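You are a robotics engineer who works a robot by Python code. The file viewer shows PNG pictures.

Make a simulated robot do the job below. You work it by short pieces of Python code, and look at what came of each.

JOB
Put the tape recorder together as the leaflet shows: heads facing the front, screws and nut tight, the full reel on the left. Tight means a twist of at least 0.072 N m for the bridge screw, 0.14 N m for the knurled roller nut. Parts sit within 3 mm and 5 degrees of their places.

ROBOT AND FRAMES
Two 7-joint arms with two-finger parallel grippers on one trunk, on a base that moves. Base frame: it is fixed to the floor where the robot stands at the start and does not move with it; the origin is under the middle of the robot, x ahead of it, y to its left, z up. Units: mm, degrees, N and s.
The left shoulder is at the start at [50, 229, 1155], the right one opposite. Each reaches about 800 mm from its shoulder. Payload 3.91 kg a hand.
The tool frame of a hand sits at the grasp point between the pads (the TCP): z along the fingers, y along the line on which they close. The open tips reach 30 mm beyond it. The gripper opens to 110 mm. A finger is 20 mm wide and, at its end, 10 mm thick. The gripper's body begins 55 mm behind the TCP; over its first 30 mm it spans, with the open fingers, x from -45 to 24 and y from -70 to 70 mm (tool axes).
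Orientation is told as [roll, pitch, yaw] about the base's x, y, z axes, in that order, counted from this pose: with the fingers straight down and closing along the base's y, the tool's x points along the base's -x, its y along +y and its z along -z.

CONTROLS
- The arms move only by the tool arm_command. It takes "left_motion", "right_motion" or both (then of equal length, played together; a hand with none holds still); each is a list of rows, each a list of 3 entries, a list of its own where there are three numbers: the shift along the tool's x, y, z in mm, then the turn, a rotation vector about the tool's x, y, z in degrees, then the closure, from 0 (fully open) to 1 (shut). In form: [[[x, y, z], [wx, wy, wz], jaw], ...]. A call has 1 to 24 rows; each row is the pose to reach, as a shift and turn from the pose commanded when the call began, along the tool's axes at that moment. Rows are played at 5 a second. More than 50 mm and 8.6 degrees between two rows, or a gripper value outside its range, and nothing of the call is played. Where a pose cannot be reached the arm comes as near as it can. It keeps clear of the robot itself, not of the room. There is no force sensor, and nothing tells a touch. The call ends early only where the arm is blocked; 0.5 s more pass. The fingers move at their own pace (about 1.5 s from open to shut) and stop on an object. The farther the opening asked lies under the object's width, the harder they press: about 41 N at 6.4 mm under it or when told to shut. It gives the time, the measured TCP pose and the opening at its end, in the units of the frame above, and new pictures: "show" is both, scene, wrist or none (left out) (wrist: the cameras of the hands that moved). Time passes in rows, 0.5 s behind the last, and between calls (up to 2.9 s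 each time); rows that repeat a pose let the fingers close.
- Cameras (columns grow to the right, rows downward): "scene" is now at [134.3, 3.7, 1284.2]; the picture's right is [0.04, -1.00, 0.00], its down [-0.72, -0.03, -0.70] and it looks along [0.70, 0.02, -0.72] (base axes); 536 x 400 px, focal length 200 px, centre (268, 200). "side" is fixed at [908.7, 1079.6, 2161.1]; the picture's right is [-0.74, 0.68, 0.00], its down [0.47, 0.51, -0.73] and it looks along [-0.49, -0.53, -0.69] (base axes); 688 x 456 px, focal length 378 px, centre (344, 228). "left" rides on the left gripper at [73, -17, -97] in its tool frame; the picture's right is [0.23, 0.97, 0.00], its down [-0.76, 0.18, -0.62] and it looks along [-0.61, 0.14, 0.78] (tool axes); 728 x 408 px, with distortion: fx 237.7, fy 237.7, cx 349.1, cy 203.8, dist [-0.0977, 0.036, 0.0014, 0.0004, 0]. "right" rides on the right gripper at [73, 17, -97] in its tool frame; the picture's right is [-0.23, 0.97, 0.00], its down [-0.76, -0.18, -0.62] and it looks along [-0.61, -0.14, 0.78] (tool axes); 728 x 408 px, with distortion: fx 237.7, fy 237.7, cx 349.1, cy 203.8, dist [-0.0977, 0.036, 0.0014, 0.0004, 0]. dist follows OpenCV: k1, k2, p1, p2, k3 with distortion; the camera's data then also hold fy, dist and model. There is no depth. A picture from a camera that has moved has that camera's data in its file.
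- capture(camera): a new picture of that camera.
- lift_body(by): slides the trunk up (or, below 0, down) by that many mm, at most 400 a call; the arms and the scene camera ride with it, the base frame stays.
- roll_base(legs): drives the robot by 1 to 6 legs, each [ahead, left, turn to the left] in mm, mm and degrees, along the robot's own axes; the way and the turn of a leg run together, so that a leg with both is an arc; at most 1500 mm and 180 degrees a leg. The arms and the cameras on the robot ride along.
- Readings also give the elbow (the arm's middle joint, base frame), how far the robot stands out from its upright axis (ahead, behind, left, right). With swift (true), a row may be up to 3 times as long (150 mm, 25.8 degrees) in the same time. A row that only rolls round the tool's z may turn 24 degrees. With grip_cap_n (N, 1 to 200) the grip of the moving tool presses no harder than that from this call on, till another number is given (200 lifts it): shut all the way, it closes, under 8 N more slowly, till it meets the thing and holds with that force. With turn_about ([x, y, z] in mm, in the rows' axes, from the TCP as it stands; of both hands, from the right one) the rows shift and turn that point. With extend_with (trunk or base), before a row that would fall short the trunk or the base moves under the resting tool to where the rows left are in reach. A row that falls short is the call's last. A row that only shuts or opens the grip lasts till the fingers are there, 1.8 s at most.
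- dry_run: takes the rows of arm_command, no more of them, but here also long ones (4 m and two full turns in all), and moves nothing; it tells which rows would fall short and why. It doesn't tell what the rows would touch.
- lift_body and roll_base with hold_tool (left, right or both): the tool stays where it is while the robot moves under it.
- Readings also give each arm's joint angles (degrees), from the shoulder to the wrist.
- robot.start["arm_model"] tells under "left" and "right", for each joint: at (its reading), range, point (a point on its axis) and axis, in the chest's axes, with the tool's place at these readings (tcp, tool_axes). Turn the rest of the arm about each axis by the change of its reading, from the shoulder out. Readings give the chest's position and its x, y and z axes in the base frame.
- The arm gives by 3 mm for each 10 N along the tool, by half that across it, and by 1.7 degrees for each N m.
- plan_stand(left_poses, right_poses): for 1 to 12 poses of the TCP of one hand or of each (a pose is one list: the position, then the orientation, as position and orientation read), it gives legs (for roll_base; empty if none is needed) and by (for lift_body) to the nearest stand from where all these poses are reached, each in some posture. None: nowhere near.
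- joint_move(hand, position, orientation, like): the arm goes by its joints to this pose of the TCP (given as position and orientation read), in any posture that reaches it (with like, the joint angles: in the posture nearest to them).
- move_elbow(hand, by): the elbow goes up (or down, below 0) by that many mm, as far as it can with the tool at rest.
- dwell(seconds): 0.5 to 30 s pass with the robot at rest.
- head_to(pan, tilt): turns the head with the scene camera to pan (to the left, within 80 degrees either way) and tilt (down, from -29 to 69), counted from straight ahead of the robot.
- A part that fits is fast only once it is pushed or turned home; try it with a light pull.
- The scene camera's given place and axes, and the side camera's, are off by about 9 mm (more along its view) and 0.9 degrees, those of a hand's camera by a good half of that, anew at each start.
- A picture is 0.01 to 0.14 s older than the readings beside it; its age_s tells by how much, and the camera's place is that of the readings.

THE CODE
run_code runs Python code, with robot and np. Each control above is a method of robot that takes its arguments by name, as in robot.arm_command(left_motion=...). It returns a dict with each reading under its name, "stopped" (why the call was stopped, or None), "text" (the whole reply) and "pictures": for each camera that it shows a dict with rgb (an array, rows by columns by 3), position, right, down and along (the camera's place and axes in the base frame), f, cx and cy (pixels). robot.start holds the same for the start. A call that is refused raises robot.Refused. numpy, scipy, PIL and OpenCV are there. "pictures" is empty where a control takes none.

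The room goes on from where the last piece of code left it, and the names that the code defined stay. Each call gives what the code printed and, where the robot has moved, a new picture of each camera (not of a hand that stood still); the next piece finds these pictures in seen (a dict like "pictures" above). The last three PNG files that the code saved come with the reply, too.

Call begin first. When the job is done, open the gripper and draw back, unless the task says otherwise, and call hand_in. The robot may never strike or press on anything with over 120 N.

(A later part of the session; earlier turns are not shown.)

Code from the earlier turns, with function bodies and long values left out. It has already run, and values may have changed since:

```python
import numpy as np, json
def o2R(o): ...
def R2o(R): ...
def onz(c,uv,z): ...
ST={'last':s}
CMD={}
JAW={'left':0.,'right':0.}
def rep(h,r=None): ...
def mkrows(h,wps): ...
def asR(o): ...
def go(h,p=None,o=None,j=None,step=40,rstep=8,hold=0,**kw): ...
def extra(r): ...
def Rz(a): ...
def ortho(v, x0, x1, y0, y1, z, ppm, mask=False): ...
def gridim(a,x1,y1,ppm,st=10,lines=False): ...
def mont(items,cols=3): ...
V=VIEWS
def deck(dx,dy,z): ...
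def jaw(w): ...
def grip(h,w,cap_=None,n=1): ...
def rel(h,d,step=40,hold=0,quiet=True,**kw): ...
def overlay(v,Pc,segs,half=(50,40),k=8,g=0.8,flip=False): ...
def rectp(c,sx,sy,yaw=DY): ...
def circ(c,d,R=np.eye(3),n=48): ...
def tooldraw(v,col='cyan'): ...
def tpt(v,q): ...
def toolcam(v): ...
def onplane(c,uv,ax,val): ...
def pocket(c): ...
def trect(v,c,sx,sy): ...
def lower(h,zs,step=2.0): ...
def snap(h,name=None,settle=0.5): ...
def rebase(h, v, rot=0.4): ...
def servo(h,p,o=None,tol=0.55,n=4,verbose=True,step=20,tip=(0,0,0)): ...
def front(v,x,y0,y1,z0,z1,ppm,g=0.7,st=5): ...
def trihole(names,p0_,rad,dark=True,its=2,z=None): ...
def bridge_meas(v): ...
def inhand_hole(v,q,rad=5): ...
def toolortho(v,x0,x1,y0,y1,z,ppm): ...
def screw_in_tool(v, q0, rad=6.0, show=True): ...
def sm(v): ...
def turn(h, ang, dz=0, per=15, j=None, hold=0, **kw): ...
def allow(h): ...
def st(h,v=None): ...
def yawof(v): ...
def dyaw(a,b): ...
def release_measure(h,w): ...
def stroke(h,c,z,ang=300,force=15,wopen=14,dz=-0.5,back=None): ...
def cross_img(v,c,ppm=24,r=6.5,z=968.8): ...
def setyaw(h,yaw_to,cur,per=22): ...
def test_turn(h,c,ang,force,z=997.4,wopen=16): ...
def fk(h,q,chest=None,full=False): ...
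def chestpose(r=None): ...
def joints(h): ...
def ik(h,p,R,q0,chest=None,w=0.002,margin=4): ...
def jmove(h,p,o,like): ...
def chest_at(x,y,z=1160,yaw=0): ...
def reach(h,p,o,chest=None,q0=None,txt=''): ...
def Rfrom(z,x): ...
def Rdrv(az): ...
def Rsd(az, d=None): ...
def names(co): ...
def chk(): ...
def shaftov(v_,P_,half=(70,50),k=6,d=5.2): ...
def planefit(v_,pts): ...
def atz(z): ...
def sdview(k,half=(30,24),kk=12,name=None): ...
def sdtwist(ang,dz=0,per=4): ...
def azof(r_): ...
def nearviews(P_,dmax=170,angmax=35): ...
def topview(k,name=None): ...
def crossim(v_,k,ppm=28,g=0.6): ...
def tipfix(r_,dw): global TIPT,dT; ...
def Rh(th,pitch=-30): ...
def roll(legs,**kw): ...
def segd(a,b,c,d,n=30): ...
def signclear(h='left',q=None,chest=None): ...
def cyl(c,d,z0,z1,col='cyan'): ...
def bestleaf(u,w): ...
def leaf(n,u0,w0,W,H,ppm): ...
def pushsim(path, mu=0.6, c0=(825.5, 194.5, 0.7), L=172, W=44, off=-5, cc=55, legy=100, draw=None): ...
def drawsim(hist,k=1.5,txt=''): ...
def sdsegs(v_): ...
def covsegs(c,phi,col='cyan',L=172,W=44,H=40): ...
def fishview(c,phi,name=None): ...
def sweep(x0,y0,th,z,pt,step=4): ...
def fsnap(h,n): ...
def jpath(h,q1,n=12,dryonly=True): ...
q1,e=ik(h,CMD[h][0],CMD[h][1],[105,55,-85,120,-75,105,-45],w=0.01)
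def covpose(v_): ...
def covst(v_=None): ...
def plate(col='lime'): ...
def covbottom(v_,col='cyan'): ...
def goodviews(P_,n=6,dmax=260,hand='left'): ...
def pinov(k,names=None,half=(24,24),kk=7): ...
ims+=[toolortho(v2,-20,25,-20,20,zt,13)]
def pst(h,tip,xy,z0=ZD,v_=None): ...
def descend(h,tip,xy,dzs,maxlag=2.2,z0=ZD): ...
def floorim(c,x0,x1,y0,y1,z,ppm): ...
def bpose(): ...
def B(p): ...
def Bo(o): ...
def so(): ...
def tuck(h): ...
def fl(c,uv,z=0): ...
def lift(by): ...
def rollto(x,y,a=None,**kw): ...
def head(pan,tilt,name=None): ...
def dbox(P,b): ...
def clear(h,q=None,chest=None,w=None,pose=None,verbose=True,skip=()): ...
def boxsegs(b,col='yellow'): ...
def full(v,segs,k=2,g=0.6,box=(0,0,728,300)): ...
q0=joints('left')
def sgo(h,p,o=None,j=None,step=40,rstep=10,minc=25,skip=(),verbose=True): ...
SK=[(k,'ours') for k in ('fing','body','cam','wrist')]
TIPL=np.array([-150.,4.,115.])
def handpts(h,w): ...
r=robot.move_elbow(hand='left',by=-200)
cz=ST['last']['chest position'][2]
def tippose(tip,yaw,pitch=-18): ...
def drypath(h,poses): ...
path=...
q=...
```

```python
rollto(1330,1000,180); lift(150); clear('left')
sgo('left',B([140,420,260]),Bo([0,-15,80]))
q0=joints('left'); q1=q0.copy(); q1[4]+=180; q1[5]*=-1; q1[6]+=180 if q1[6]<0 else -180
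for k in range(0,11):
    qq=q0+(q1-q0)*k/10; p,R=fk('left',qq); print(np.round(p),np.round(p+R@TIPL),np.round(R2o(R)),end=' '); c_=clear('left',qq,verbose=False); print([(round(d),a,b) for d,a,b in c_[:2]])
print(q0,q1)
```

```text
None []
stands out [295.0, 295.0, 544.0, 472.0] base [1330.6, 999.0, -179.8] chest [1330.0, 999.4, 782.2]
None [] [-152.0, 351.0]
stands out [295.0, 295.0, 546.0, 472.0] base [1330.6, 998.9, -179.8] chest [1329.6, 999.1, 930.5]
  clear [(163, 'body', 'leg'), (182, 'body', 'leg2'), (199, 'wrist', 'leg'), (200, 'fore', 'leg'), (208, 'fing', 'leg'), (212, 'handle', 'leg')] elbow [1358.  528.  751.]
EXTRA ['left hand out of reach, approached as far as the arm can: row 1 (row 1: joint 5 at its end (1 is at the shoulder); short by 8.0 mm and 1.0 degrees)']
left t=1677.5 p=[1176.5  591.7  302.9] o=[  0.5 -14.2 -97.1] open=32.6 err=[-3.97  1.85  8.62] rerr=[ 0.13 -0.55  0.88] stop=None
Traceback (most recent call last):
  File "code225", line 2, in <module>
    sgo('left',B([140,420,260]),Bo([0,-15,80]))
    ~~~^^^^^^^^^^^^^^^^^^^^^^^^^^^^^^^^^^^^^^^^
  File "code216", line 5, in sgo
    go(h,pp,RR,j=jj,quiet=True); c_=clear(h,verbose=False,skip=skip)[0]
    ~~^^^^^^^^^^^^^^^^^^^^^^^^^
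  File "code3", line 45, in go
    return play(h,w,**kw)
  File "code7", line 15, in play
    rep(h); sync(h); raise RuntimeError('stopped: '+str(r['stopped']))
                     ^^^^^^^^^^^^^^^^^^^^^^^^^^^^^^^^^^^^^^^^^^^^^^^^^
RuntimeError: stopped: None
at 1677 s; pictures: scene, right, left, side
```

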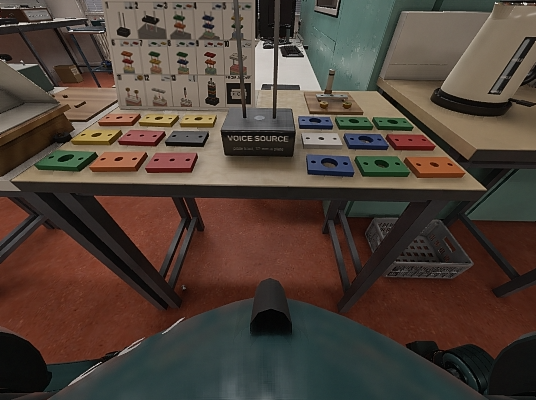

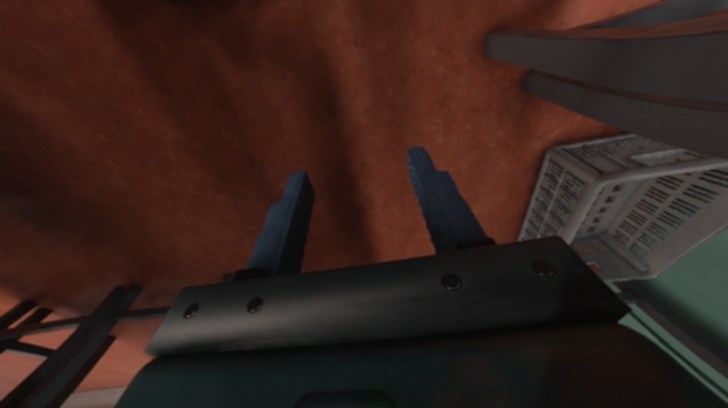

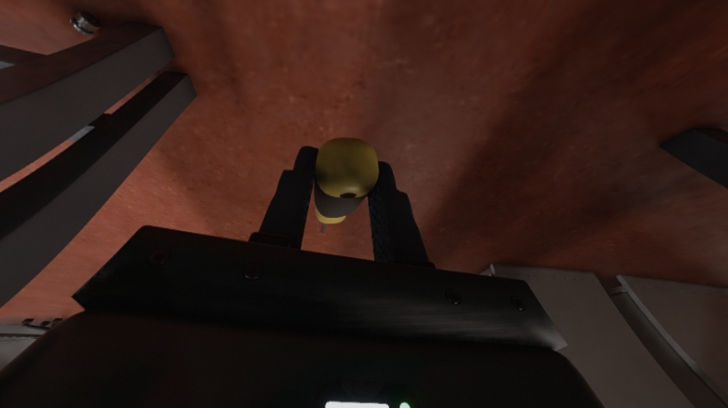

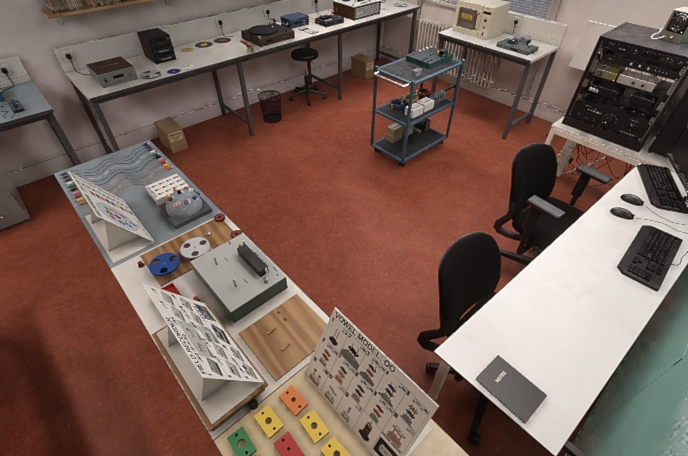

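```python
q0=joints('left'); print(q0)
def prev_path(h,q0,q1,n=10):
    for k in range(0,n+1):
        qq=q0+(q1-q0)*k/n; p,R=fk(h,qq); b,a=bpose(); t_=p+R@TIPL
        print(np.round(p),'tip',np.round(t_),'rel',np.round(Rz(-a)@(t_-b))[:2],np.round(R2o(R)),end=' '); c_=clear(h,qq,verbose=False); print([(round(d),a,b) for d,a,b in c_[:2]])
for q1 in (np.array([-10,28,-10,50,10,-8,120.]),np.array([-15,30,-10,60,15,-20,125.])):
    prev_path('left',q0,q1); print()
```

```text
[  14.1   58.1  -92.2   85.4 -163.8   42.5  -20.8]
[1176.  590.  304.] tip [1159.  417.  229.] rel [173. 581.] [  0. -14. -97.] [(197, 'body', 'leg'), (201, 'body', 'leg2')]
[1163.  628.  292.] tip [1239.  487.  191.] rel [ 93. 512.] [  1.  -5. -64.] [(191, 'body', 'leg'), (191, 'shaft', 'floor')]
[1138.  668.  287.] tip [1277.  611.  172.] rel [ 55. 388.] [  8.   1. -30.] [(166, 'cam', 'leg'), (172, 'shaft', 'floor')]
[1101.  702.  290.] tip [1246.  754.  181.] rel [ 85. 245.] [18.  0.  5.] [(126, 'cam', 'leg'), (159, 'cam', 'leg2')]
[1055.  720.  298.] tip [1145.  866.  219.] rel [186. 132.] [26. -8. 40.] [(114, 'cam', 'leg'), (146, 'cam', 'leg2')]
[1009.  716.  309.] tip [999. 902. 273.] rel [331.  96.] [ 29. -22.  74.] [(115, 'cam', 'leg'), (121, 'body', 'leg')]
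[972. 691. 316.] tip [858. 842. 321.] rel [473. 155.] [ 21. -37. 113.] [(74, 'body', 'leg'), (106, 'wrist', 'leg')]
[952. 649. 317.] tip [773. 704. 340.] rel [559. 293.] [ -0. -45. 162.] [(38, 'body', 'leg'), (70, 'fing', 'leg')]
[956. 599. 308.] tip [778. 536. 318.] rel [554. 461.] [ -24.  -38. -147.] [(-3, 'handle', 'leg'), (11, 'shaft', 'leg')]
[985. 552. 290.] tip [874. 403. 257.] rel [459. 595.] [ -35.  -22. -107.] [(-2, 'shaft', 'leg2'), (2, 'handle', 'leg2')]
[1033.  519.  267.] tip [1024.  353.  179.] rel [308. 645.] [-34.  -3. -71.] [(83, 'fing', 'leg2'), (90, 'fing', 'leg')]

[1176.  590.  304.] tip [1159.  417.  229.] rel [173. 581.] [  0. -14. -97.] [(197, 'body', 'leg'), (201, 'body', 'leg2')]
[1168.  637.  293.] tip [1246.  501.  188.] rel [ 87. 498.] [  2.  -4. -63.] [(188, 'shaft', 'floor'), (197, 'body', 'leg')]
[1144.  685.  291.] tip [1283.  638.  172.] rel [ 49. 360.] [ 10.   3. -28.] [(172, 'shaft', 'floor'), (176, 'cam', 'leg')]
[1105.  723.  298.] tip [1245.  788.  189.] rel [ 87. 210.] [21.  1.  8.] [(140, 'cam', 'leg'), (174, 'cam', 'leg2')]
[1057.  740.  310.] tip [1134.  896.  237.] rel [197. 102.] [30. -9. 43.] [(130, 'cam', 'leg'), (163, 'cam', 'leg2')]
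[1010.  732.  322.] tip [982. 917. 297.] rel [349.  81.] [ 32. -24.  78.] [(132, 'cam', 'leg'), (133, 'body', 'leg')]
[974. 700. 329.] tip [845. 837. 342.] rel [487. 160.] [ 21. -39. 119.] [(87, 'body', 'leg'), (121, 'wrist', 'leg')]
[960. 652. 327.] tip [775. 683. 351.] rel [556. 314.] [ -2. -45. 171.] [(53, 'body', 'leg'), (77, 'fing', 'leg')]
[972. 600. 315.] tip [804. 514. 316.] rel [528. 484.] [ -24.  -36. -139.] [(-7, 'handle', 'leg'), (-6, 'shaft', 'leg')]
[1007.  557.  296.] tip [921. 396. 247.] rel [412. 601.] [ -31.  -18. -100.] [(32, 'shaft', 'leg2'), (35, 'handle', 'leg2')]
[1058.  532.  274.] tip [1079.  374.  172.] rel [254. 624.] [-27.  -1. -65.] [(108, 'body', 'leg2'), (109, 'body', 'leg')]
at 1677 s; pictures: none, as the robot has not moved
```

```python
for bx,by,yaw in ((1353,938,150),(1330,938,140),(1330,900,140),(1330,980,150),(1320,900,130)):
  for pit in (-8,0):
    ch=chest_at(bx,by,782,yaw); print(bx,by,yaw,'pitch',pit,'shoulder',np.round(ch[0]+ch[1]@[50,229,0]))
    q=np.array([-20,27,10,60,-140,50,-90.])
    for tp in ([790,620,50],[801,537,4],[770,597,4]):
        p,R=tippose(tp,-152,pit); q,e=ik('left',p,R,q,ch,w=0.02); c_=clear('left',q,ch,pose=(p,R),verbose=False,skip=[('shaft','floor')])
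        print('   ',np.round(p),np.round(q),'%.1f'%e,[(round(d),a,b) for d,a,b in c_[:3]])
```

```text
1353 938 150 pitch -8 shoulder [1195.  765.  782.]
    [933. 701. 143.] [ -16.   32.  -12.   74. -156.   50. -115.] 0.0 [(69, 'body', 'leg'), (75, 'handle', 'floor'), (90, 'shaft', 'leg')]
    [944. 618.  97.] [ -14.   33.  -13.   54. -143.   35. -130.] 0.0 [(8, 'handle', 'leg'), (13, 'shaft', 'leg'), (26, 'body', 'leg')]
    [913. 678.  97.] [  -6.   29.  -15.   52. -151.   40. -125.] 0.0 [(29, 'handle', 'floor'), (41, 'body', 'leg'), (65, 'fing', 'floor')]
1353 938 150 pitch 0 shoulder [1195.  765.  782.]
    [921. 694. 165.] [ -14.   36.  -10.   74. -142.   57. -124.] 0.0 [(53, 'body', 'leg'), (74, 'fore', 'leg'), (88, 'handle', 'leg')]
    [932. 611. 119.] [ -12.   35.   -8.   53. -132.   45. -143.] 0.0 [(3, 'body', 'leg'), (3, 'fore', 'leg'), (5, 'handle', 'leg')]
    [901. 671. 119.] [  -4.   32.  -11.   52. -139.   49. -137.] 0.0 [(29, 'body', 'leg'), (42, 'handle', 'floor'), (50, 'body', 'str')]
1330 938 140 pitch -8 shoulder [1144.  795.  782.]
    [933. 701. 143.] [ -31.   33.   -5.   79. -156.   45. -107.] 0.0 [(69, 'body', 'leg'), (75, 'handle', 'floor'), (90, 'shaft', 'leg')]
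    [944. 618.  97.] [ -28.   35.   -9.   58. -141.   27. -121.] 0.0 [(8, 'handle', 'leg'), (13, 'shaft', 'leg'), (26, 'body', 'leg')]
    [913. 678.  97.] [ -21.   32.  -10.   60. -149.   35. -116.] 0.0 [(29, 'handle', 'floor'), (41, 'body', 'leg'), (65, 'fing', 'floor')]
1330 938 140 pitch 0 shoulder [1144.  795.  782.]
    [921. 694. 165.] [ -31.   38.   -3.   80. -139.   49. -117.] 0.0 [(53, 'body', 'leg'), (68, 'fore', 'leg'), (88, 'handle', 'leg')]
    [932. 611. 119.] [ -29.   36.   -2.   59. -125.   38. -139.] 0.0 [(3, 'body', 'leg'), (3, 'fore', 'leg'), (5, 'handle', 'leg')]
    [901. 671. 119.] [ -21.   35.   -5.   61. -133.   43. -131.] 0.0 [(29, 'body', 'leg'), (42, 'handle', 'floor'), (50, 'body', 'str')]
1330 900 140 pitch -8 shoulder [1144.  757.  782.]
    [933. 701. 143.] [ -27.   32.  -10.   81. -160.   48. -101.] 0.0 [(69, 'body', 'leg'), (75, 'handle', 'floor'), (90, 'shaft', 'leg')]
    [944. 618.  97.] [ -27.   34.  -13.   62. -150.   31. -111.] 0.0 [(8, 'handle', 'leg'), (13, 'shaft', 'leg'), (26, 'body', 'leg')]
    [913. 678.  97.] [ -19.   31.  -14.   62. -154.   38. -108.] 0.0 [(29, 'handle', 'floor'), (41, 'body', 'leg'), (65, 'fing', 'floor')]
1330 900 140 pitch 0 shoulder [1144.  757.  782.]
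    [921. 694. 165.] [ -27.   36.   -5.   82. -144.   53. -112.] 0.0 [(53, 'body', 'leg'), (62, 'fore', 'leg'), (88, 'handle', 'leg')]
    [932. 611. 119.] [ -27.   36.   -5.   64. -132.   40. -130.] 0.0 [(3, 'body', 'leg'), (3, 'fore', 'leg'), (5, 'handle', 'leg')]
    [901. 671. 119.] [ -19.   33.   -8.   64. -139.   46. -124.] 0.0 [(29, 'body', 'leg'), (42, 'handle', 'floor'), (45, 'fore', 'leg')]
1330 980 150 pitch -8 shoulder [1172.  807.  782.]
    [933. 701. 143.] [ -22.   35.  -10.   75. -153.   46. -116.] 0.0 [(69, 'body', 'leg'), (75, 'handle', 'floor'), (90, 'shaft', 'leg')]
    [944. 618.  97.] [ -18.   36.  -12.   52. -136.   30. -136.] 0.0 [(8, 'handle', 'leg'), (13, 'shaft', 'leg'), (26, 'body', 'leg')]
    [913. 678.  97.] [ -12.   32.  -13.   54. -146.   36. -128.] 0.0 [(29, 'handle', 'floor'), (41, 'body', 'leg'), (65, 'fing', 'floor')]
1330 980 150 pitch 0 shoulder [1172.  807.  782.]
    [921. 694. 165.] [ -21.   39.   -7.   75. -138.   53. -127.] 0.0 [(53, 'body', 'leg'), (76, 'fore', 'leg'), (88, 'handle', 'leg')]
    [932. 611. 119.] [ -17.   37.   -5.   52. -126.   42. -150.] 0.0 [(3, 'body', 'leg'), (3, 'fore', 'leg'), (5, 'handle', 'leg')]
    [901. 671. 119.] [ -10.   34.   -8.   54. -134.   47. -141.] 0.0 [(29, 'body', 'leg'), (42, 'handle', 'floor'), (50, 'body', 'str')]
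1320 900 130 pitch -8 shoulder [1112.  791.  782.]
    [933. 701. 143.] [ -39.   34.   -7.   83. -160.   41.  -90.] 0.4 [(69, 'body', 'leg'), (75, 'handle', 'floor'), (83, 'fore', 'leg')]
    [944. 618.  97.] [ -36.   35.  -13.   63. -151.   22.  -97.] 0.0 [(8, 'handle', 'leg'), (13, 'shaft', 'leg'), (26, 'body', 'leg')]
    [913. 678.  97.] [ -29.   34.  -14.   65. -153.   31.  -96.] 0.0 [(29, 'handle', 'floor'), (41, 'body', 'leg'), (65, 'fing', 'floor')]
1320 900 130 pitch 0 shoulder [1112.  791.  782.]
    [921. 694. 165.] [ -41.   35.    1.   85. -142.   46. -108.] 0.0 [(53, 'body', 'leg'), (58, 'fore', 'leg'), (88, 'handle', 'leg')]
    [932. 611. 119.] [ -39.   34.   -0.   64. -126.   32. -129.] 0.0 [(3, 'body', 'leg'), (3, 'fore', 'leg'), (5, 'handle', 'leg')]
    [901. 671. 119.] [ -32.   33.   -1.   67. -134.   39. -120.] 0.0 [(29, 'body', 'leg'), (42, 'handle', 'floor'), (43, 'fore', 'leg')]
at 1677 s; pictures: none, as the robot has not moved
```

```python
sgo('left',B([150,430,330]),Bo([8,0,80]))
for i in range(2):
    r=robot.move_elbow(hand='left',by=-70); ST['last']=r; print(extra(r),joints('left'),r['left_elbow'])
clear('left')
```

```text
left t=1679.7 p=[1182.5  570.5  328.9] o=[   8.     0.1 -100.1] open=32.6 err=[ 0.4   2.12 -1.1 ] rerr=[ 0.1  -0.02 -0.3 ] stop=None
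   [  26.3   65.4 -103.3   85.  -127.9   28.3  -53.2]  clear [(183, 'body', 'leg2'), (187, 'body', 'leg'), (196, 'fore', 'leg'), (199, 'fore', 'leg2'), (203, 'wrist', 'leg'), (206, 'wrist', 'leg2')] elbow [1220.  496.  800.]
[] [ -28.1   45.9  -15.7   85.  -139.2   55.4  -90.4] [1366.0, 551.9, 731.1]
[] [ -27.8   17.8   16.7   85.  -158.2   70.8 -118. ] [1402.7, 671.7, 667.7]
  clear [(184, 'body', 'leg2'), (188, 'body', 'leg'), (197, 'fore', 'leg'), (200, 'fore', 'leg2'), (204, 'wrist', 'leg'), (207, 'wrist', 'leg2')] elbow [1400.  670.  665.]
at 1683 s; pictures: scene, left, side
```

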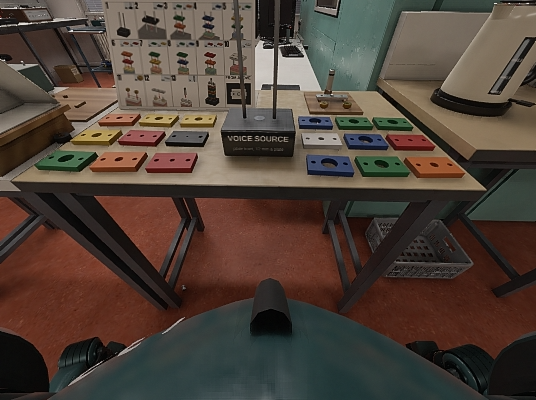

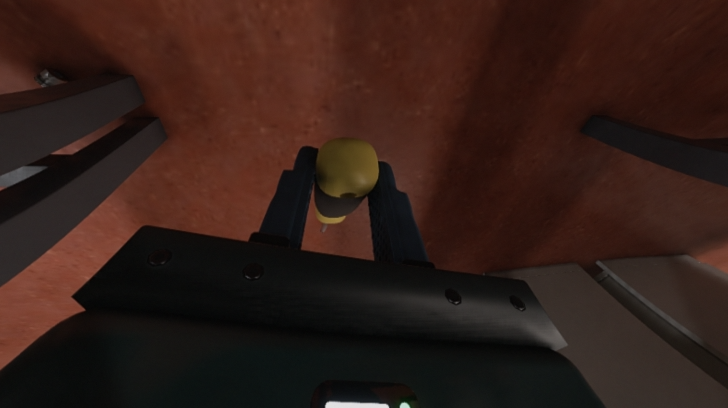

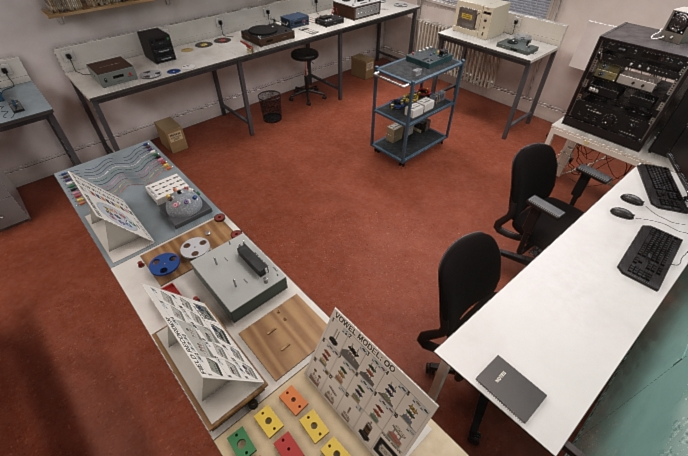

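```python
r=robot.move_elbow(hand='left',by=25); ST['last']=r; print(extra(r),joints('left'),r['left_elbow'])
lift(-149); clear('left')
rollto(1330,1090,145); clear('left')
rollto(1330,1000,145); clear('left'); rep('left'); print(joints('left'))
p,R=tippose([790,625,50],-150,-4); sgo('left',p,R,skip=[('shaft','floor')])
v=fsnap('left','rk0')
sg=boxsegs(([866,519,0],[905,559,250]))+boxsegs(([600,524,120],[866,554,150]),'cyan')+[([tpt(v,TIPL)],'red')]
full(v,sg,3,0.6,(150,80,550,280)).save('a.png')
```

```text
[] [ -29.8   27.5    6.2   84.9 -151.    66.3 -108. ] [1398.8, 625.6, 686.1]
None [] [-3.0, 500.0]
stands out [295.0, 295.0, 476.0, 472.0] base [1330.6, 998.9, -179.8] chest [1330.2, 999.4, 784.1]
  clear [(68, 'shaft', 'floor'), (105, 'handle', 'floor'), (147, 'fing', 'floor'), (183, 'body', 'leg2'), (187, 'body', 'leg'), (197, 'fore', 'leg')] elbow [1400.  622.  539.]
None []
stands out [295.0, 295.0, 475.0, 471.0] base [1327.7, 1092.6, 145.0] chest [1330.2, 1088.6, 784.5]
  clear [(67, 'shaft', 'floor'), (105, 'handle', 'floor'), (136, 'shoulder', 'top'), (144, 'shaft', 'leg'), (146, 'fing', 'floor'), (158, 'shaft', 'str')] elbow [1170.  740.  539.]
None []
stands out [295.0, 295.0, 475.0, 471.0] base [1333.7, 997.4, 145.0] chest [1330.5, 996.6, 782.7]
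  clear [(52, 'shaft', 'leg'), (65, 'shaft', 'floor'), (79, 'shaft', 'str'), (103, 'handle', 'floor'), (108, 'handle', 'leg'), (114, 'shaft', 'leg2')] elbow [1171.  648.  537.]
left t=1691.1 p=[963.5 730.9 178.7] o=[   7.9   -0.1 -135.2] open=32.4 err=[0. 0. 0.] rerr=[0. 0. 0.] stop=None
[ -30.    28.1    5.8   85.2 -150.6   66.2 -107.5]
left t=1692.8 p=[925.4 705.8 154. ] o=[   0.2   -4.1 -149.8] open=32.4 err=[ 0.87 -1.49 -0.26] rerr=[-0.22 -0.01  0.21] stop=None
   [ -27.8   32.6    2.3   74.9 -145.1   49.  -124.8]  clear [(69, 'body', 'leg'), (81, 'handle', 'floor'), (95, 'shaft', 'leg'), (96, 'handle', 'leg'), (99, 'shaft', 'str'), (101, 'fore', 'leg')] elbow [1147.  640.  543.]
at 1693 s; pictures: scene, right, left, side, a.png
```

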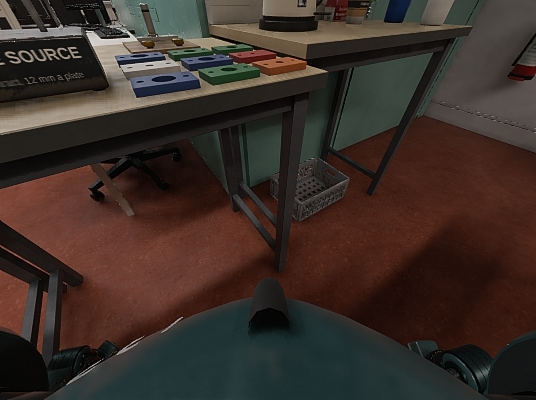

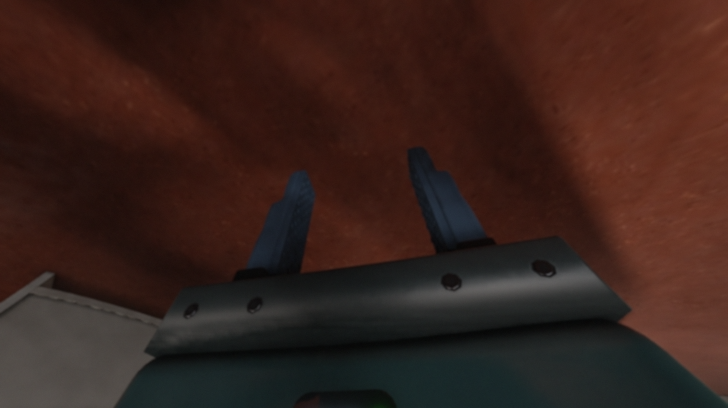

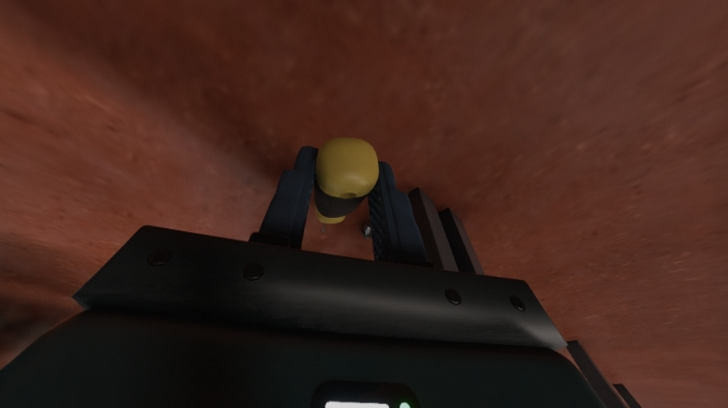

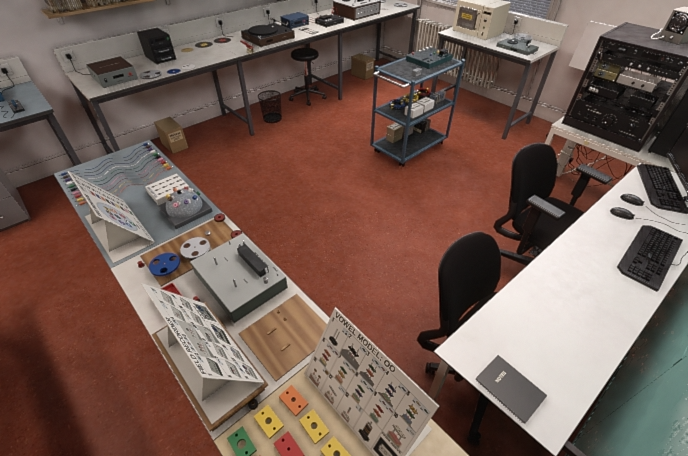

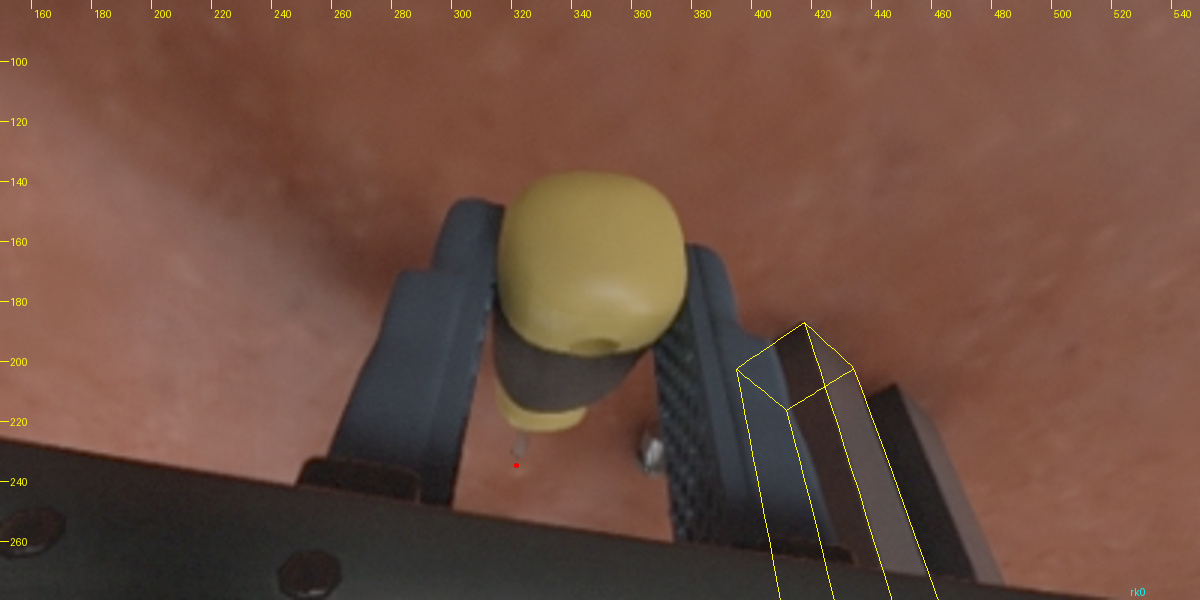

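```python
TIPL=np.array([-147.5,4,117.5])
SF=[('shaft','floor')]
p,R=tippose([795,575,36],-148,-8); sgo('left',p,R,skip=SF,minc=10,step=25); v=fsnap('left','rk1')
p,R=tippose([805,534,36],-148,-8); sgo('left',p,R,skip=SF,minc=2,step=12); v=fsnap('left','rk2'); print(tpt(v,TIPL))
GS=lambda a,b:[(np.linspace(a,b,5),'lime')]
sg=lambda v:boxsegs(([866,519,0],[905,559,250]))+[([tpt(v,TIPL)],'red'),([tpt(v,TIPL)*[1,1,0]],'cyan')]+GS([817,556,8.5],[795,545,8.5])
mont([full(k,sg(V[k]),7,0.6,(280,180,420,260)) for k in ('rk1','rk2')],1).save('a.png')
```

```text
left t=1694.8 p=[931.7 665.7 131.5] o=[   0.1   -8.  -147.9] open=32.4 err=[ 1.08  1.24 -0.33] rerr=[-0.08 -0.05  0.11] stop=None
   [ -28.    31.2    3.8   66.4 -145.9   40.  -127.5]  clear [(42, 'body', 'leg'), (52, 'handle', 'leg'), (52, 'shaft', 'leg'), (61, 'handle', 'floor'), (67, 'handle', 'str'), (71, 'wrist', 'leg')] elbow [1154.  645.  541.]
left t=1698.5 p=[938.7 623.5 133. ] o=[   0.1   -8.  -147.9] open=32.4 err=[-1.92  0.04  1.17] rerr=[-0.08 -0.05  0.11] stop=None
   [ -30.8   34.1    3.8   62.9 -137.9   35.5 -133.3]  clear [(12, 'handle', 'leg'), (14, 'shaft', 'leg'), (29, 'body', 'leg'), (40, 'wrist', 'leg'), (41, 'handle', 'str'), (44, 'fore', 'leg')] elbow [1152.  630.  554.]
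[804.14 533.85  37.37]
at 1699 s; pictures: scene, left, side, a.png
```

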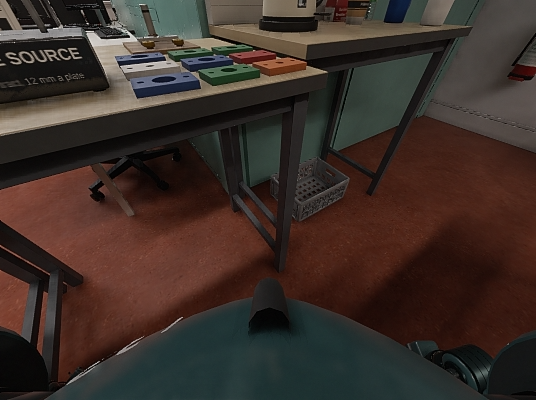

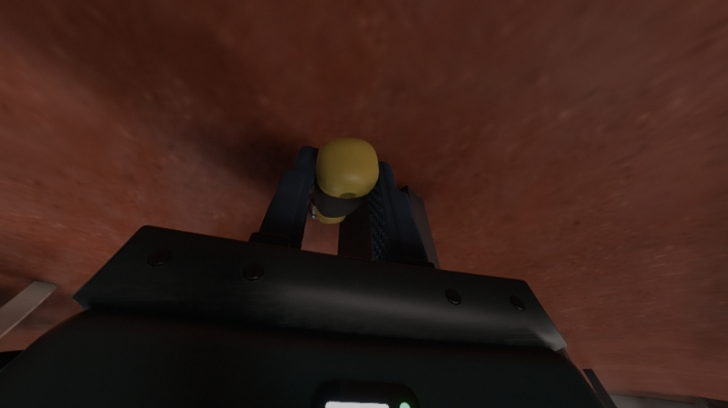

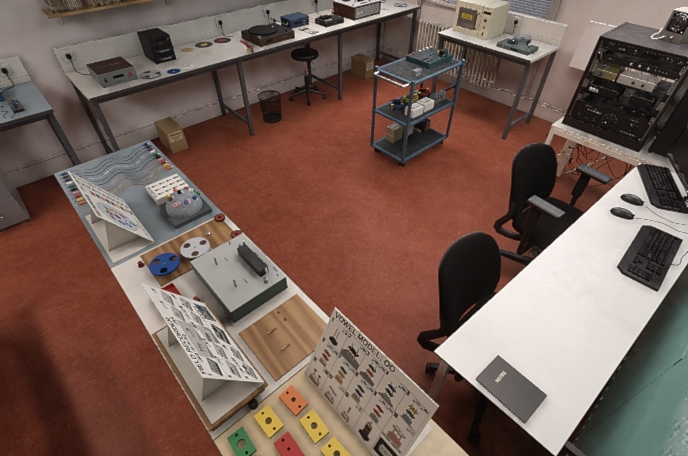

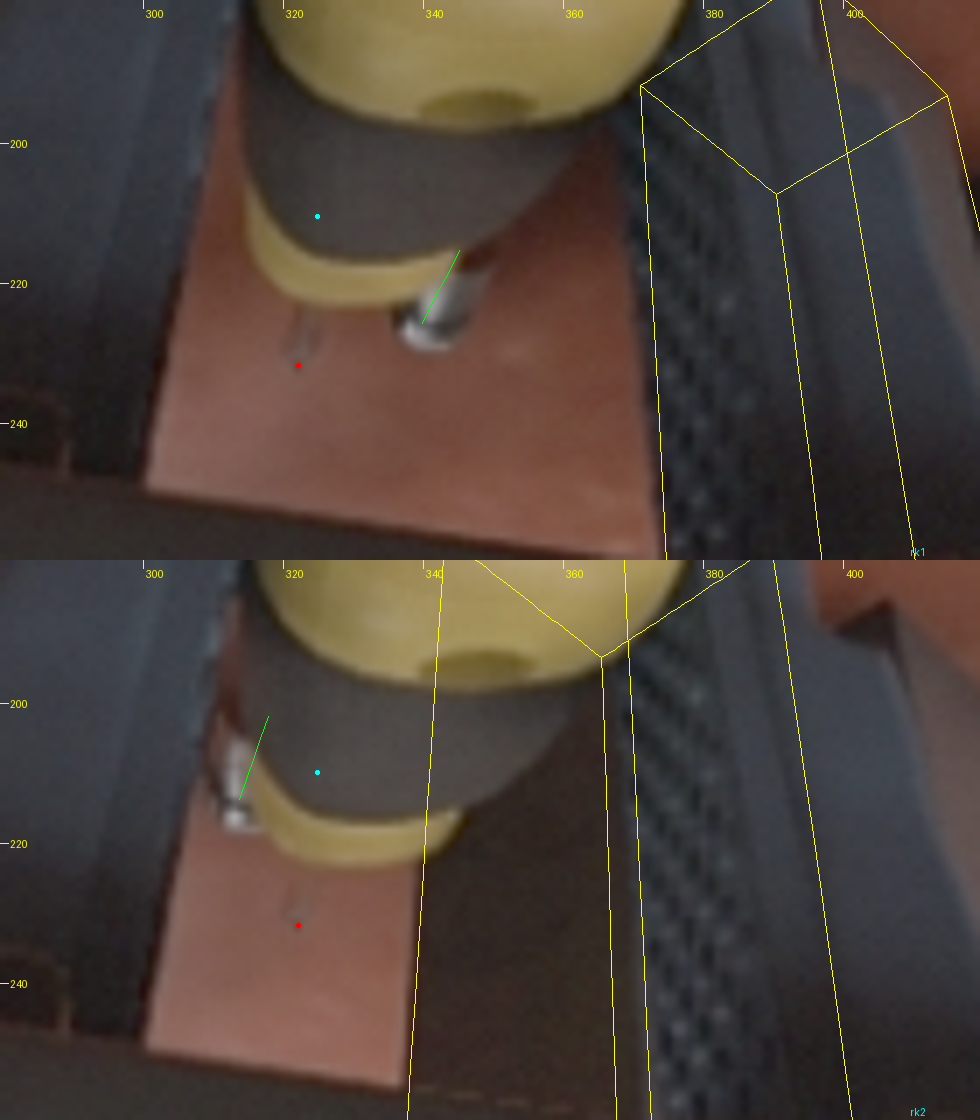

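```python
p,R=tippose([804,535,5.5],-148,-8); sgo('left',p,R,skip=SF,minc=2,step=11); v=fsnap('left','rk3'); print(tpt(v,TIPL))
go('left',p+[-10,28,0],step=2,quiet=False); v=fsnap('left','rk4',settle=1.0); print(tpt(v,TIPL))
mont([full(k,sg(V[k]),7,0.6,(280,180,420,260)) for k in ('rk3','rk4')],1).save('a.png')
```

```text
left t=1701.1 p=[938.6 624.2 102.4] o=[   0.1   -8.  -147.9] open=32.4 err=[-1.02 -0.26  1.07] rerr=[-0.08 -0.05  0.11] stop=None
   [ -23.4   32.     1.2   50.9 -134.6   31.2 -140.5]  clear [(12, 'handle', 'leg'), (15, 'shaft', 'leg'), (27, 'body', 'leg'), (31, 'handle', 'floor'), (38, 'wrist', 'leg'), (43, 'fore', 'leg')] elbow [1135.  654.  534.]
[803.05 534.21   7.54]
left t=1705.1 p=[930.3 651.7 102.4] o=[   0.1   -8.  -147.9] open=32.4 err=[ 0.68 -0.76  1.07] rerr=[-0.08 -0.05  0.11] stop=None
Traceback (most recent call last):
  File "code231", line 2, in <module>
    go('left',p+[-10,28,0],step=2,quiet=False); v=fsnap('left','rk4',settle=1.0); print(tpt(v,TIPL))
                                                  ~~~~~^^^^^^^^^^^^^^^^^^^^^^^^^
TypeError: fsnap() got an unexpected keyword argument 'settle'
at 1705 s; pictures: scene, left, side
```

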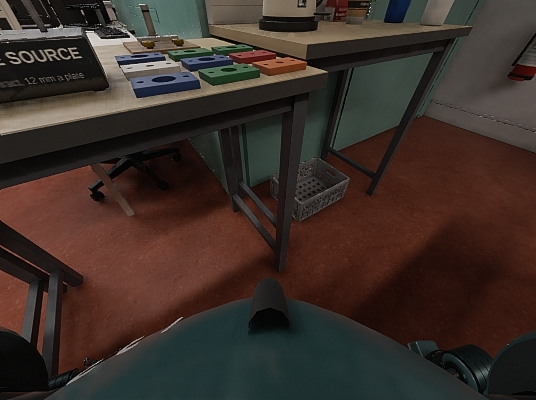

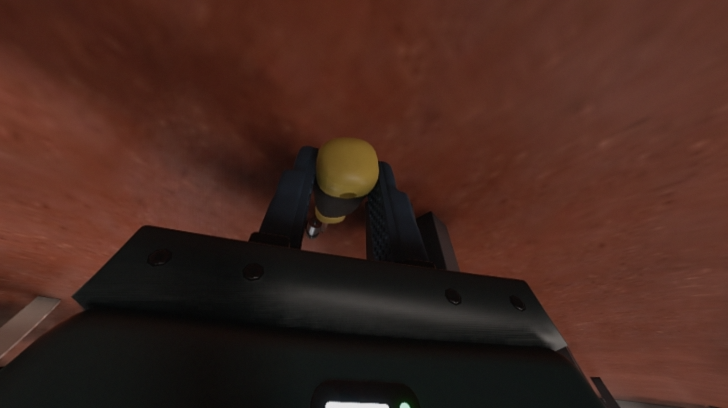

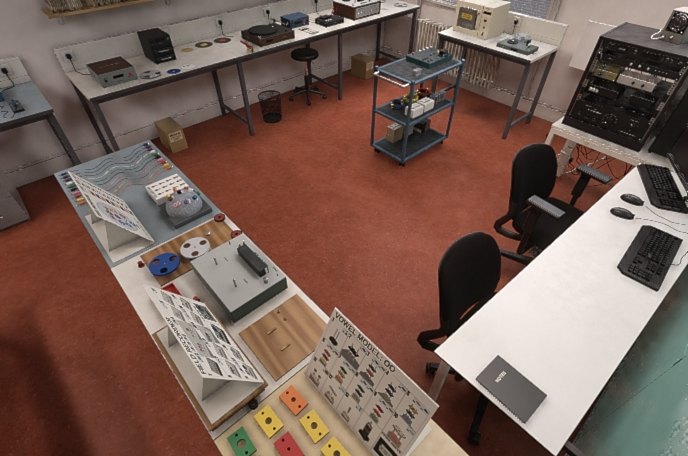

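```python
v=fsnap('left','rk4'); print(tpt(v,TIPL))
p,R=tippose([783,600,5.5],-160,-8); go('left',p,R,step=2.5,quiet=False); v=fsnap('left','rk5'); print(tpt(v,TIPL)); clear('left',skip=SF); print(joints('left'))
mont([full(k,sg(V[k]),7,0.6,(280,180,420,260)) for k in ('rk3','rk4','rk5')],1).save('a.png')
```

```text
[794.95 562.27   6.8 ]
left t=1706.8 p=[935.3 658.4 102.6] o=[   0.1   -7.7 -160. ] open=32.4 err=[ 1.05 -0.91  1.27] rerr=[ 0.01 -0.32  0.01] stop=None
[784.37 598.78   5.64]
  clear [(29, 'body', 'leg'), (30, 'handle', 'floor'), (56, 'handle', 'leg'), (64, 'wrist', 'leg'), (65, 'shaft', 'leg'), (66, 'fore', 'leg')] elbow [1136.  653.  534.]
[ -23.3   32.3   -3.    55.4 -137.9   31.6 -144.3]
at 1708 s; pictures: scene, left, side, a.png
```

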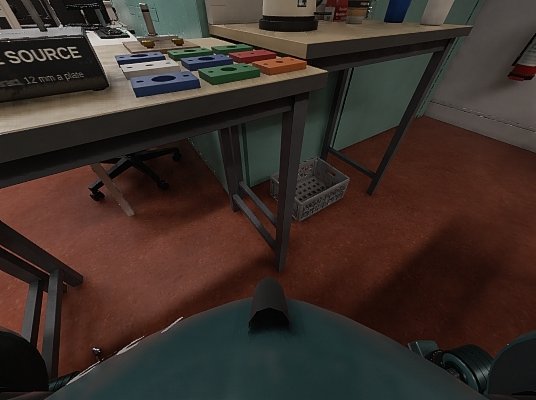

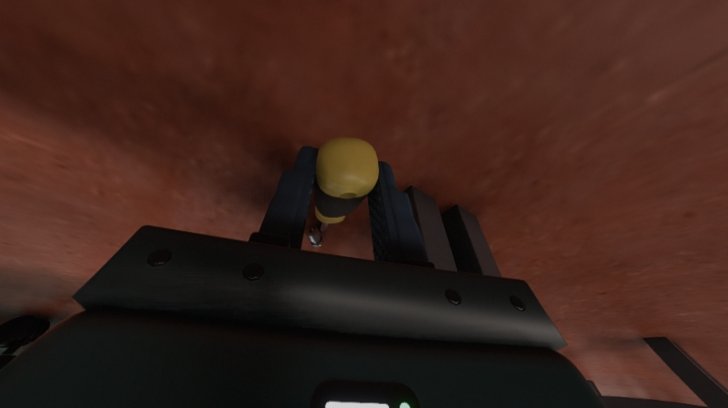

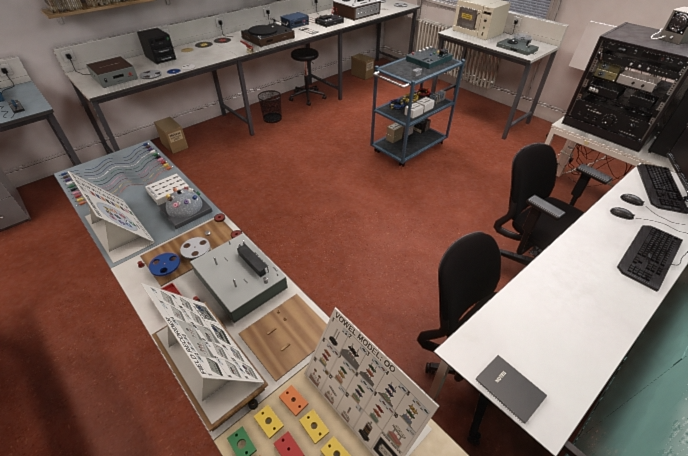

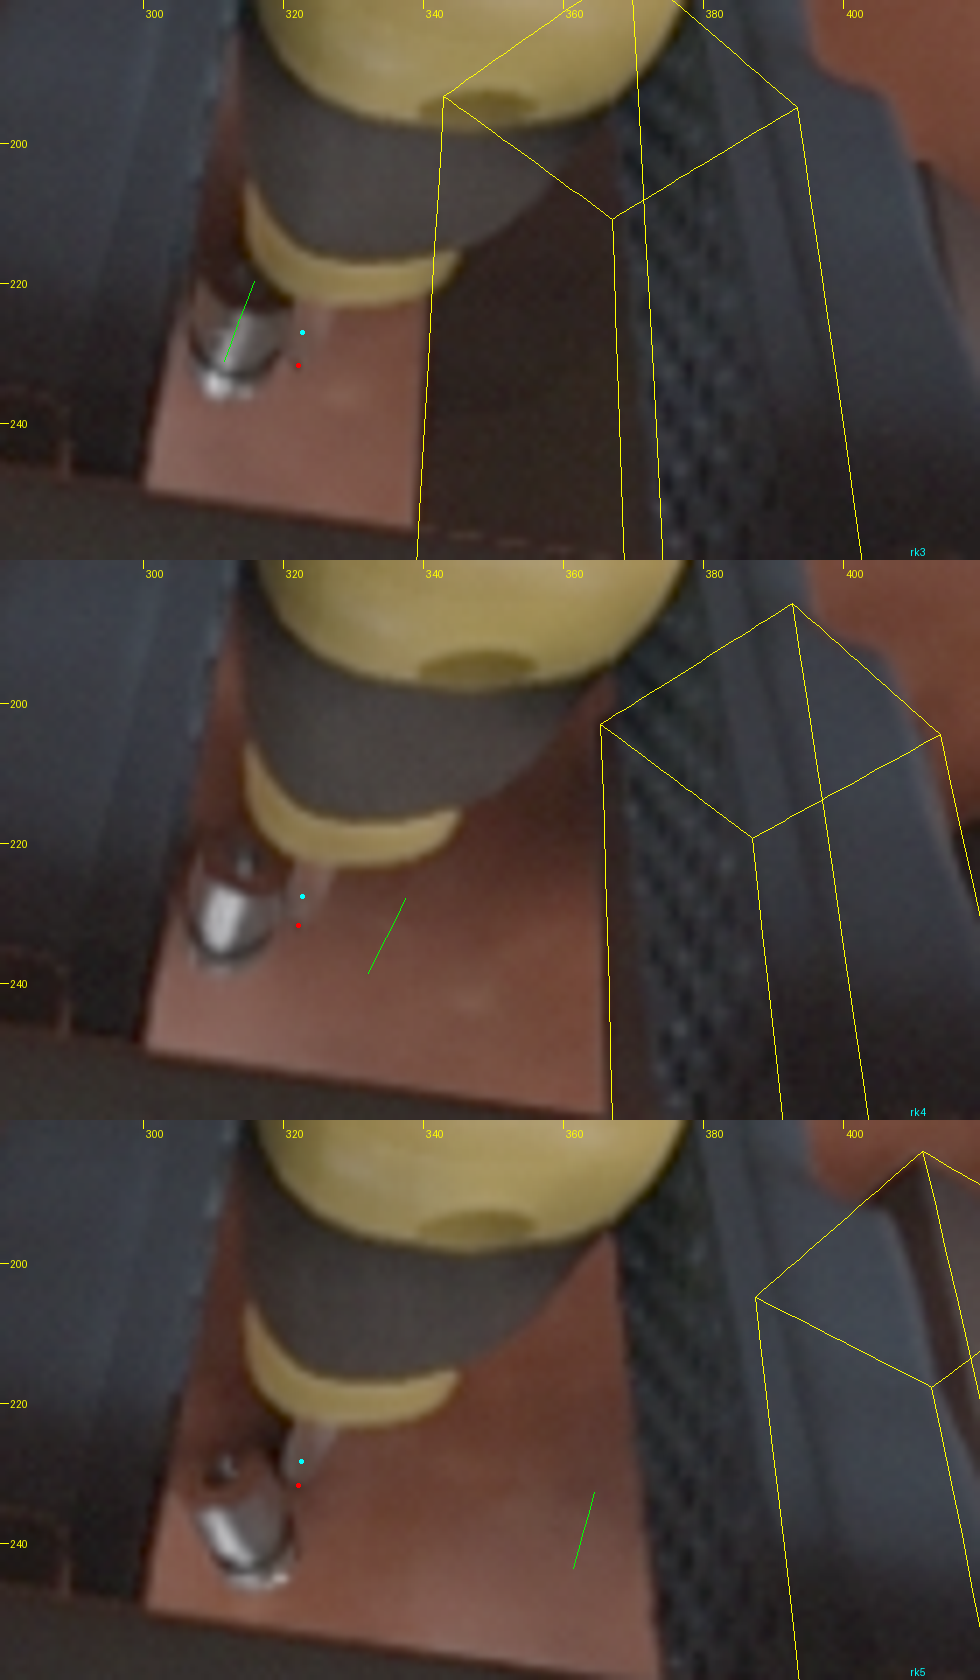

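```python
v=V['rk5']; print(onz(v,(312,229),8.5),onz(v,(315.5,241),8.5))
p,R=tippose([788,596,40],-160,-8); sgo('left',p,R,skip=SF,minc=10)
p,R=tippose([790,640,45],-120,-8); sgo('left',p,R,skip=SF,minc=15)
rollto(1265,1005,145); clear('left',skip=SF)
p,R=tippose([738,586,40],-85,-8); sgo('left',p,R,skip=SF,minc=15); v=fsnap('left','rk6'); print(tpt(v,TIPL))
gridim(ortho(v,700,840,540,680,8.5,6),840,680,6,10).point(lambda x:int(255*(x/255)**0.6)).save('a.png')
```

```text
[785.57 613.52   8.5 ] [764.77 597.85   8.5 ]
left t=1708.4 p=[938.8 657.4 135. ] o=[   0.    -7.8 -159.8] open=32.4 err=[-0.45  2.09 -0.83] rerr=[ 0.07 -0.19  0.2 ] stop=None
   [ -31.3   35.3   -0.1   68.1 -140.5   36.  -137.3]  clear [(30, 'body', 'leg'), (54, 'handle', 'leg'), (62, 'shaft', 'leg'), (64, 'wrist', 'leg'), (65, 'handle', 'floor'), (65, 'fore', 'leg')] elbow [1151.  625.  556.]
left t=1712.3 p=[867.3 782.  140.8] o=[   0.2   -7.9 -119.8] open=32.4 err=[-0.44 -0.66 -0.03] rerr=[-0.01 -0.22  0.23] stop=None
   [  -9.8   27.7   -5.2   65.7 -157.7   56.7  -87.6]  clear [(70, 'handle', 'floor'), (109, 'fing', 'floor'), (110, 'shaft', 'leg'), (113, 'shaft', 'str'), (137, 'shoulder', 'top'), (152, 'handle', 'leg')] elbow [1100.  706.  509.]
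None []
stands out [316.0, 295.0, 480.0, 471.0] base [1265.8, 1002.8, 145.2] chest [1264.5, 1005.1, 783.4]
  clear [(71, 'handle', 'floor'), (72, 'shoulder', 'top'), (95, 'upper', 'top'), (97, 'shoulder', 'apron'), (110, 'fing', 'floor'), (117, 'upper', 'apron')] elbow [1033.  714.  509.]
left t=1716.7 p=[721.2 747.9 136.6] o=[  0.   -7.7 -85.1] open=32.4 err=[1.34 0.45 0.77] rerr=[ 0.3   0.03 -0.1 ] stop=None
   [  12.    31.8  -11.1   33.1 -144.2   52.3  -71.5]  clear [(65, 'handle', 'floor'), (72, 'shoulder', 'top'), (87, 'shaft', 'str'), (88, 'upper', 'top'), (95, 'upper', 'apron'), (97, 'shoulder', 'apron')] elbow [939. 757. 528.]
[738.34 586.66  40.51]
at 1717 s; pictures: scene, right, left, side, a.png
```

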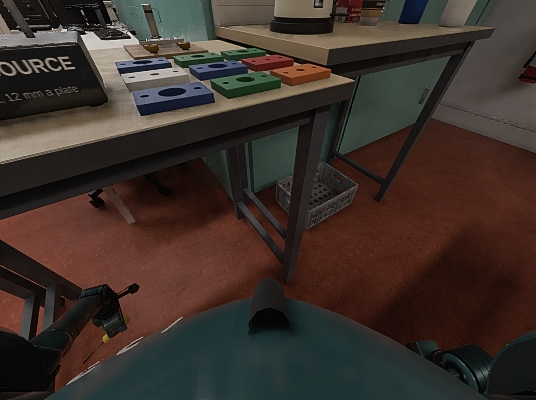

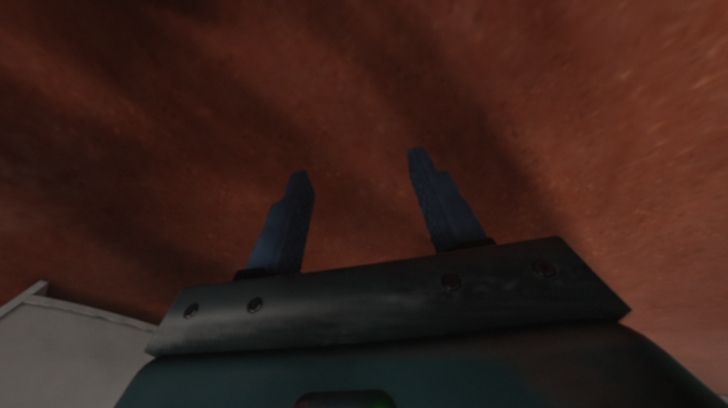

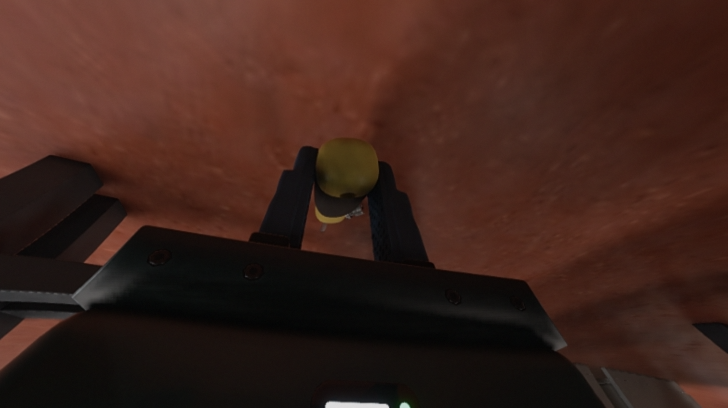

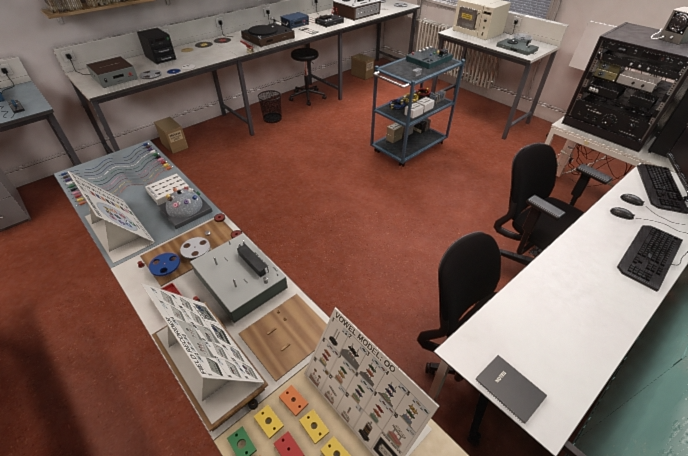

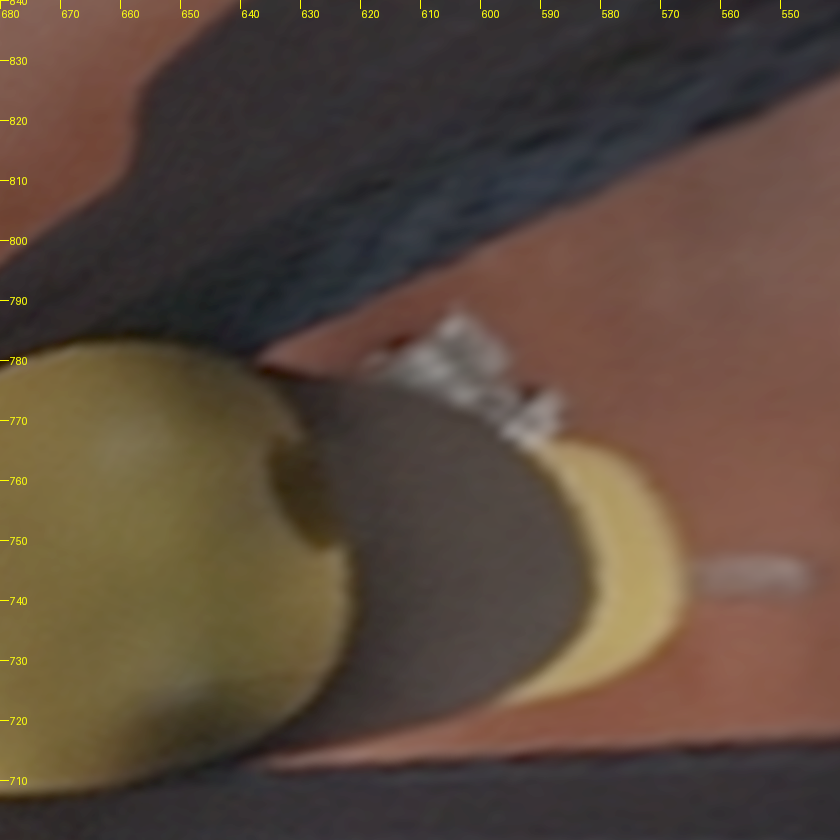

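```python
p,R=tippose([748,588,5.5],-82,-8); sgo('left',p,R,skip=SF,minc=15,step=20)
ims=[]
for k in range(2):
    go('left',CMD['left'][0]+[25,5,0],step=2.5,quiet=True); v=fsnap('left',f'rk{7+k}'); print(tpt(v,TIPL))
    ims.append(gridim(ortho(v,730,870,540,680,8.5,5),870,680,5,10).point(lambda x:int(255*(x/255)**0.6)))
mont(ims,2).save('a.png'); clear('left',skip=SF); print(joints('left'))
```

```text
EXTRA ['left hand out of reach, approached as far as the arm can: row 1 (row 1: the arm is stretched; short by 15.0 mm and 1.0 degrees)']
left t=1718.6 p=[724.2 747.4 115.7] o=[  0.   -8.  -83.2] open=32.4 err=[ 2.77 -0.88 14.37] rerr=[ 0.  -0.  -1.2] stop=None
Traceback (most recent call last):
  File "code234", line 1, in <module>
    p,R=tippose([748,588,5.5],-82,-8); sgo('left',p,R,skip=SF,minc=15,step=20)
                                       ~~~^^^^^^^^^^^^^^^^^^^^^^^^^^^^^^^^^^^^
  File "code216", line 5, in sgo
    go(h,pp,RR,j=jj,quiet=True); c_=clear(h,verbose=False,skip=skip)[0]
    ~~^^^^^^^^^^^^^^^^^^^^^^^^^
  File "code3", line 45, in go
    return play(h,w,**kw)
  File "code7", line 15, in play
    rep(h); sync(h); raise RuntimeError('stopped: '+str(r['stopped']))
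                     ^^^^^^^^^^^^^^^^^^^^^^^^^^^^^^^^^^^^^^^^^^^^^^^^^
RuntimeError: stopped: None
at 1719 s; pictures: scene, left, side
```

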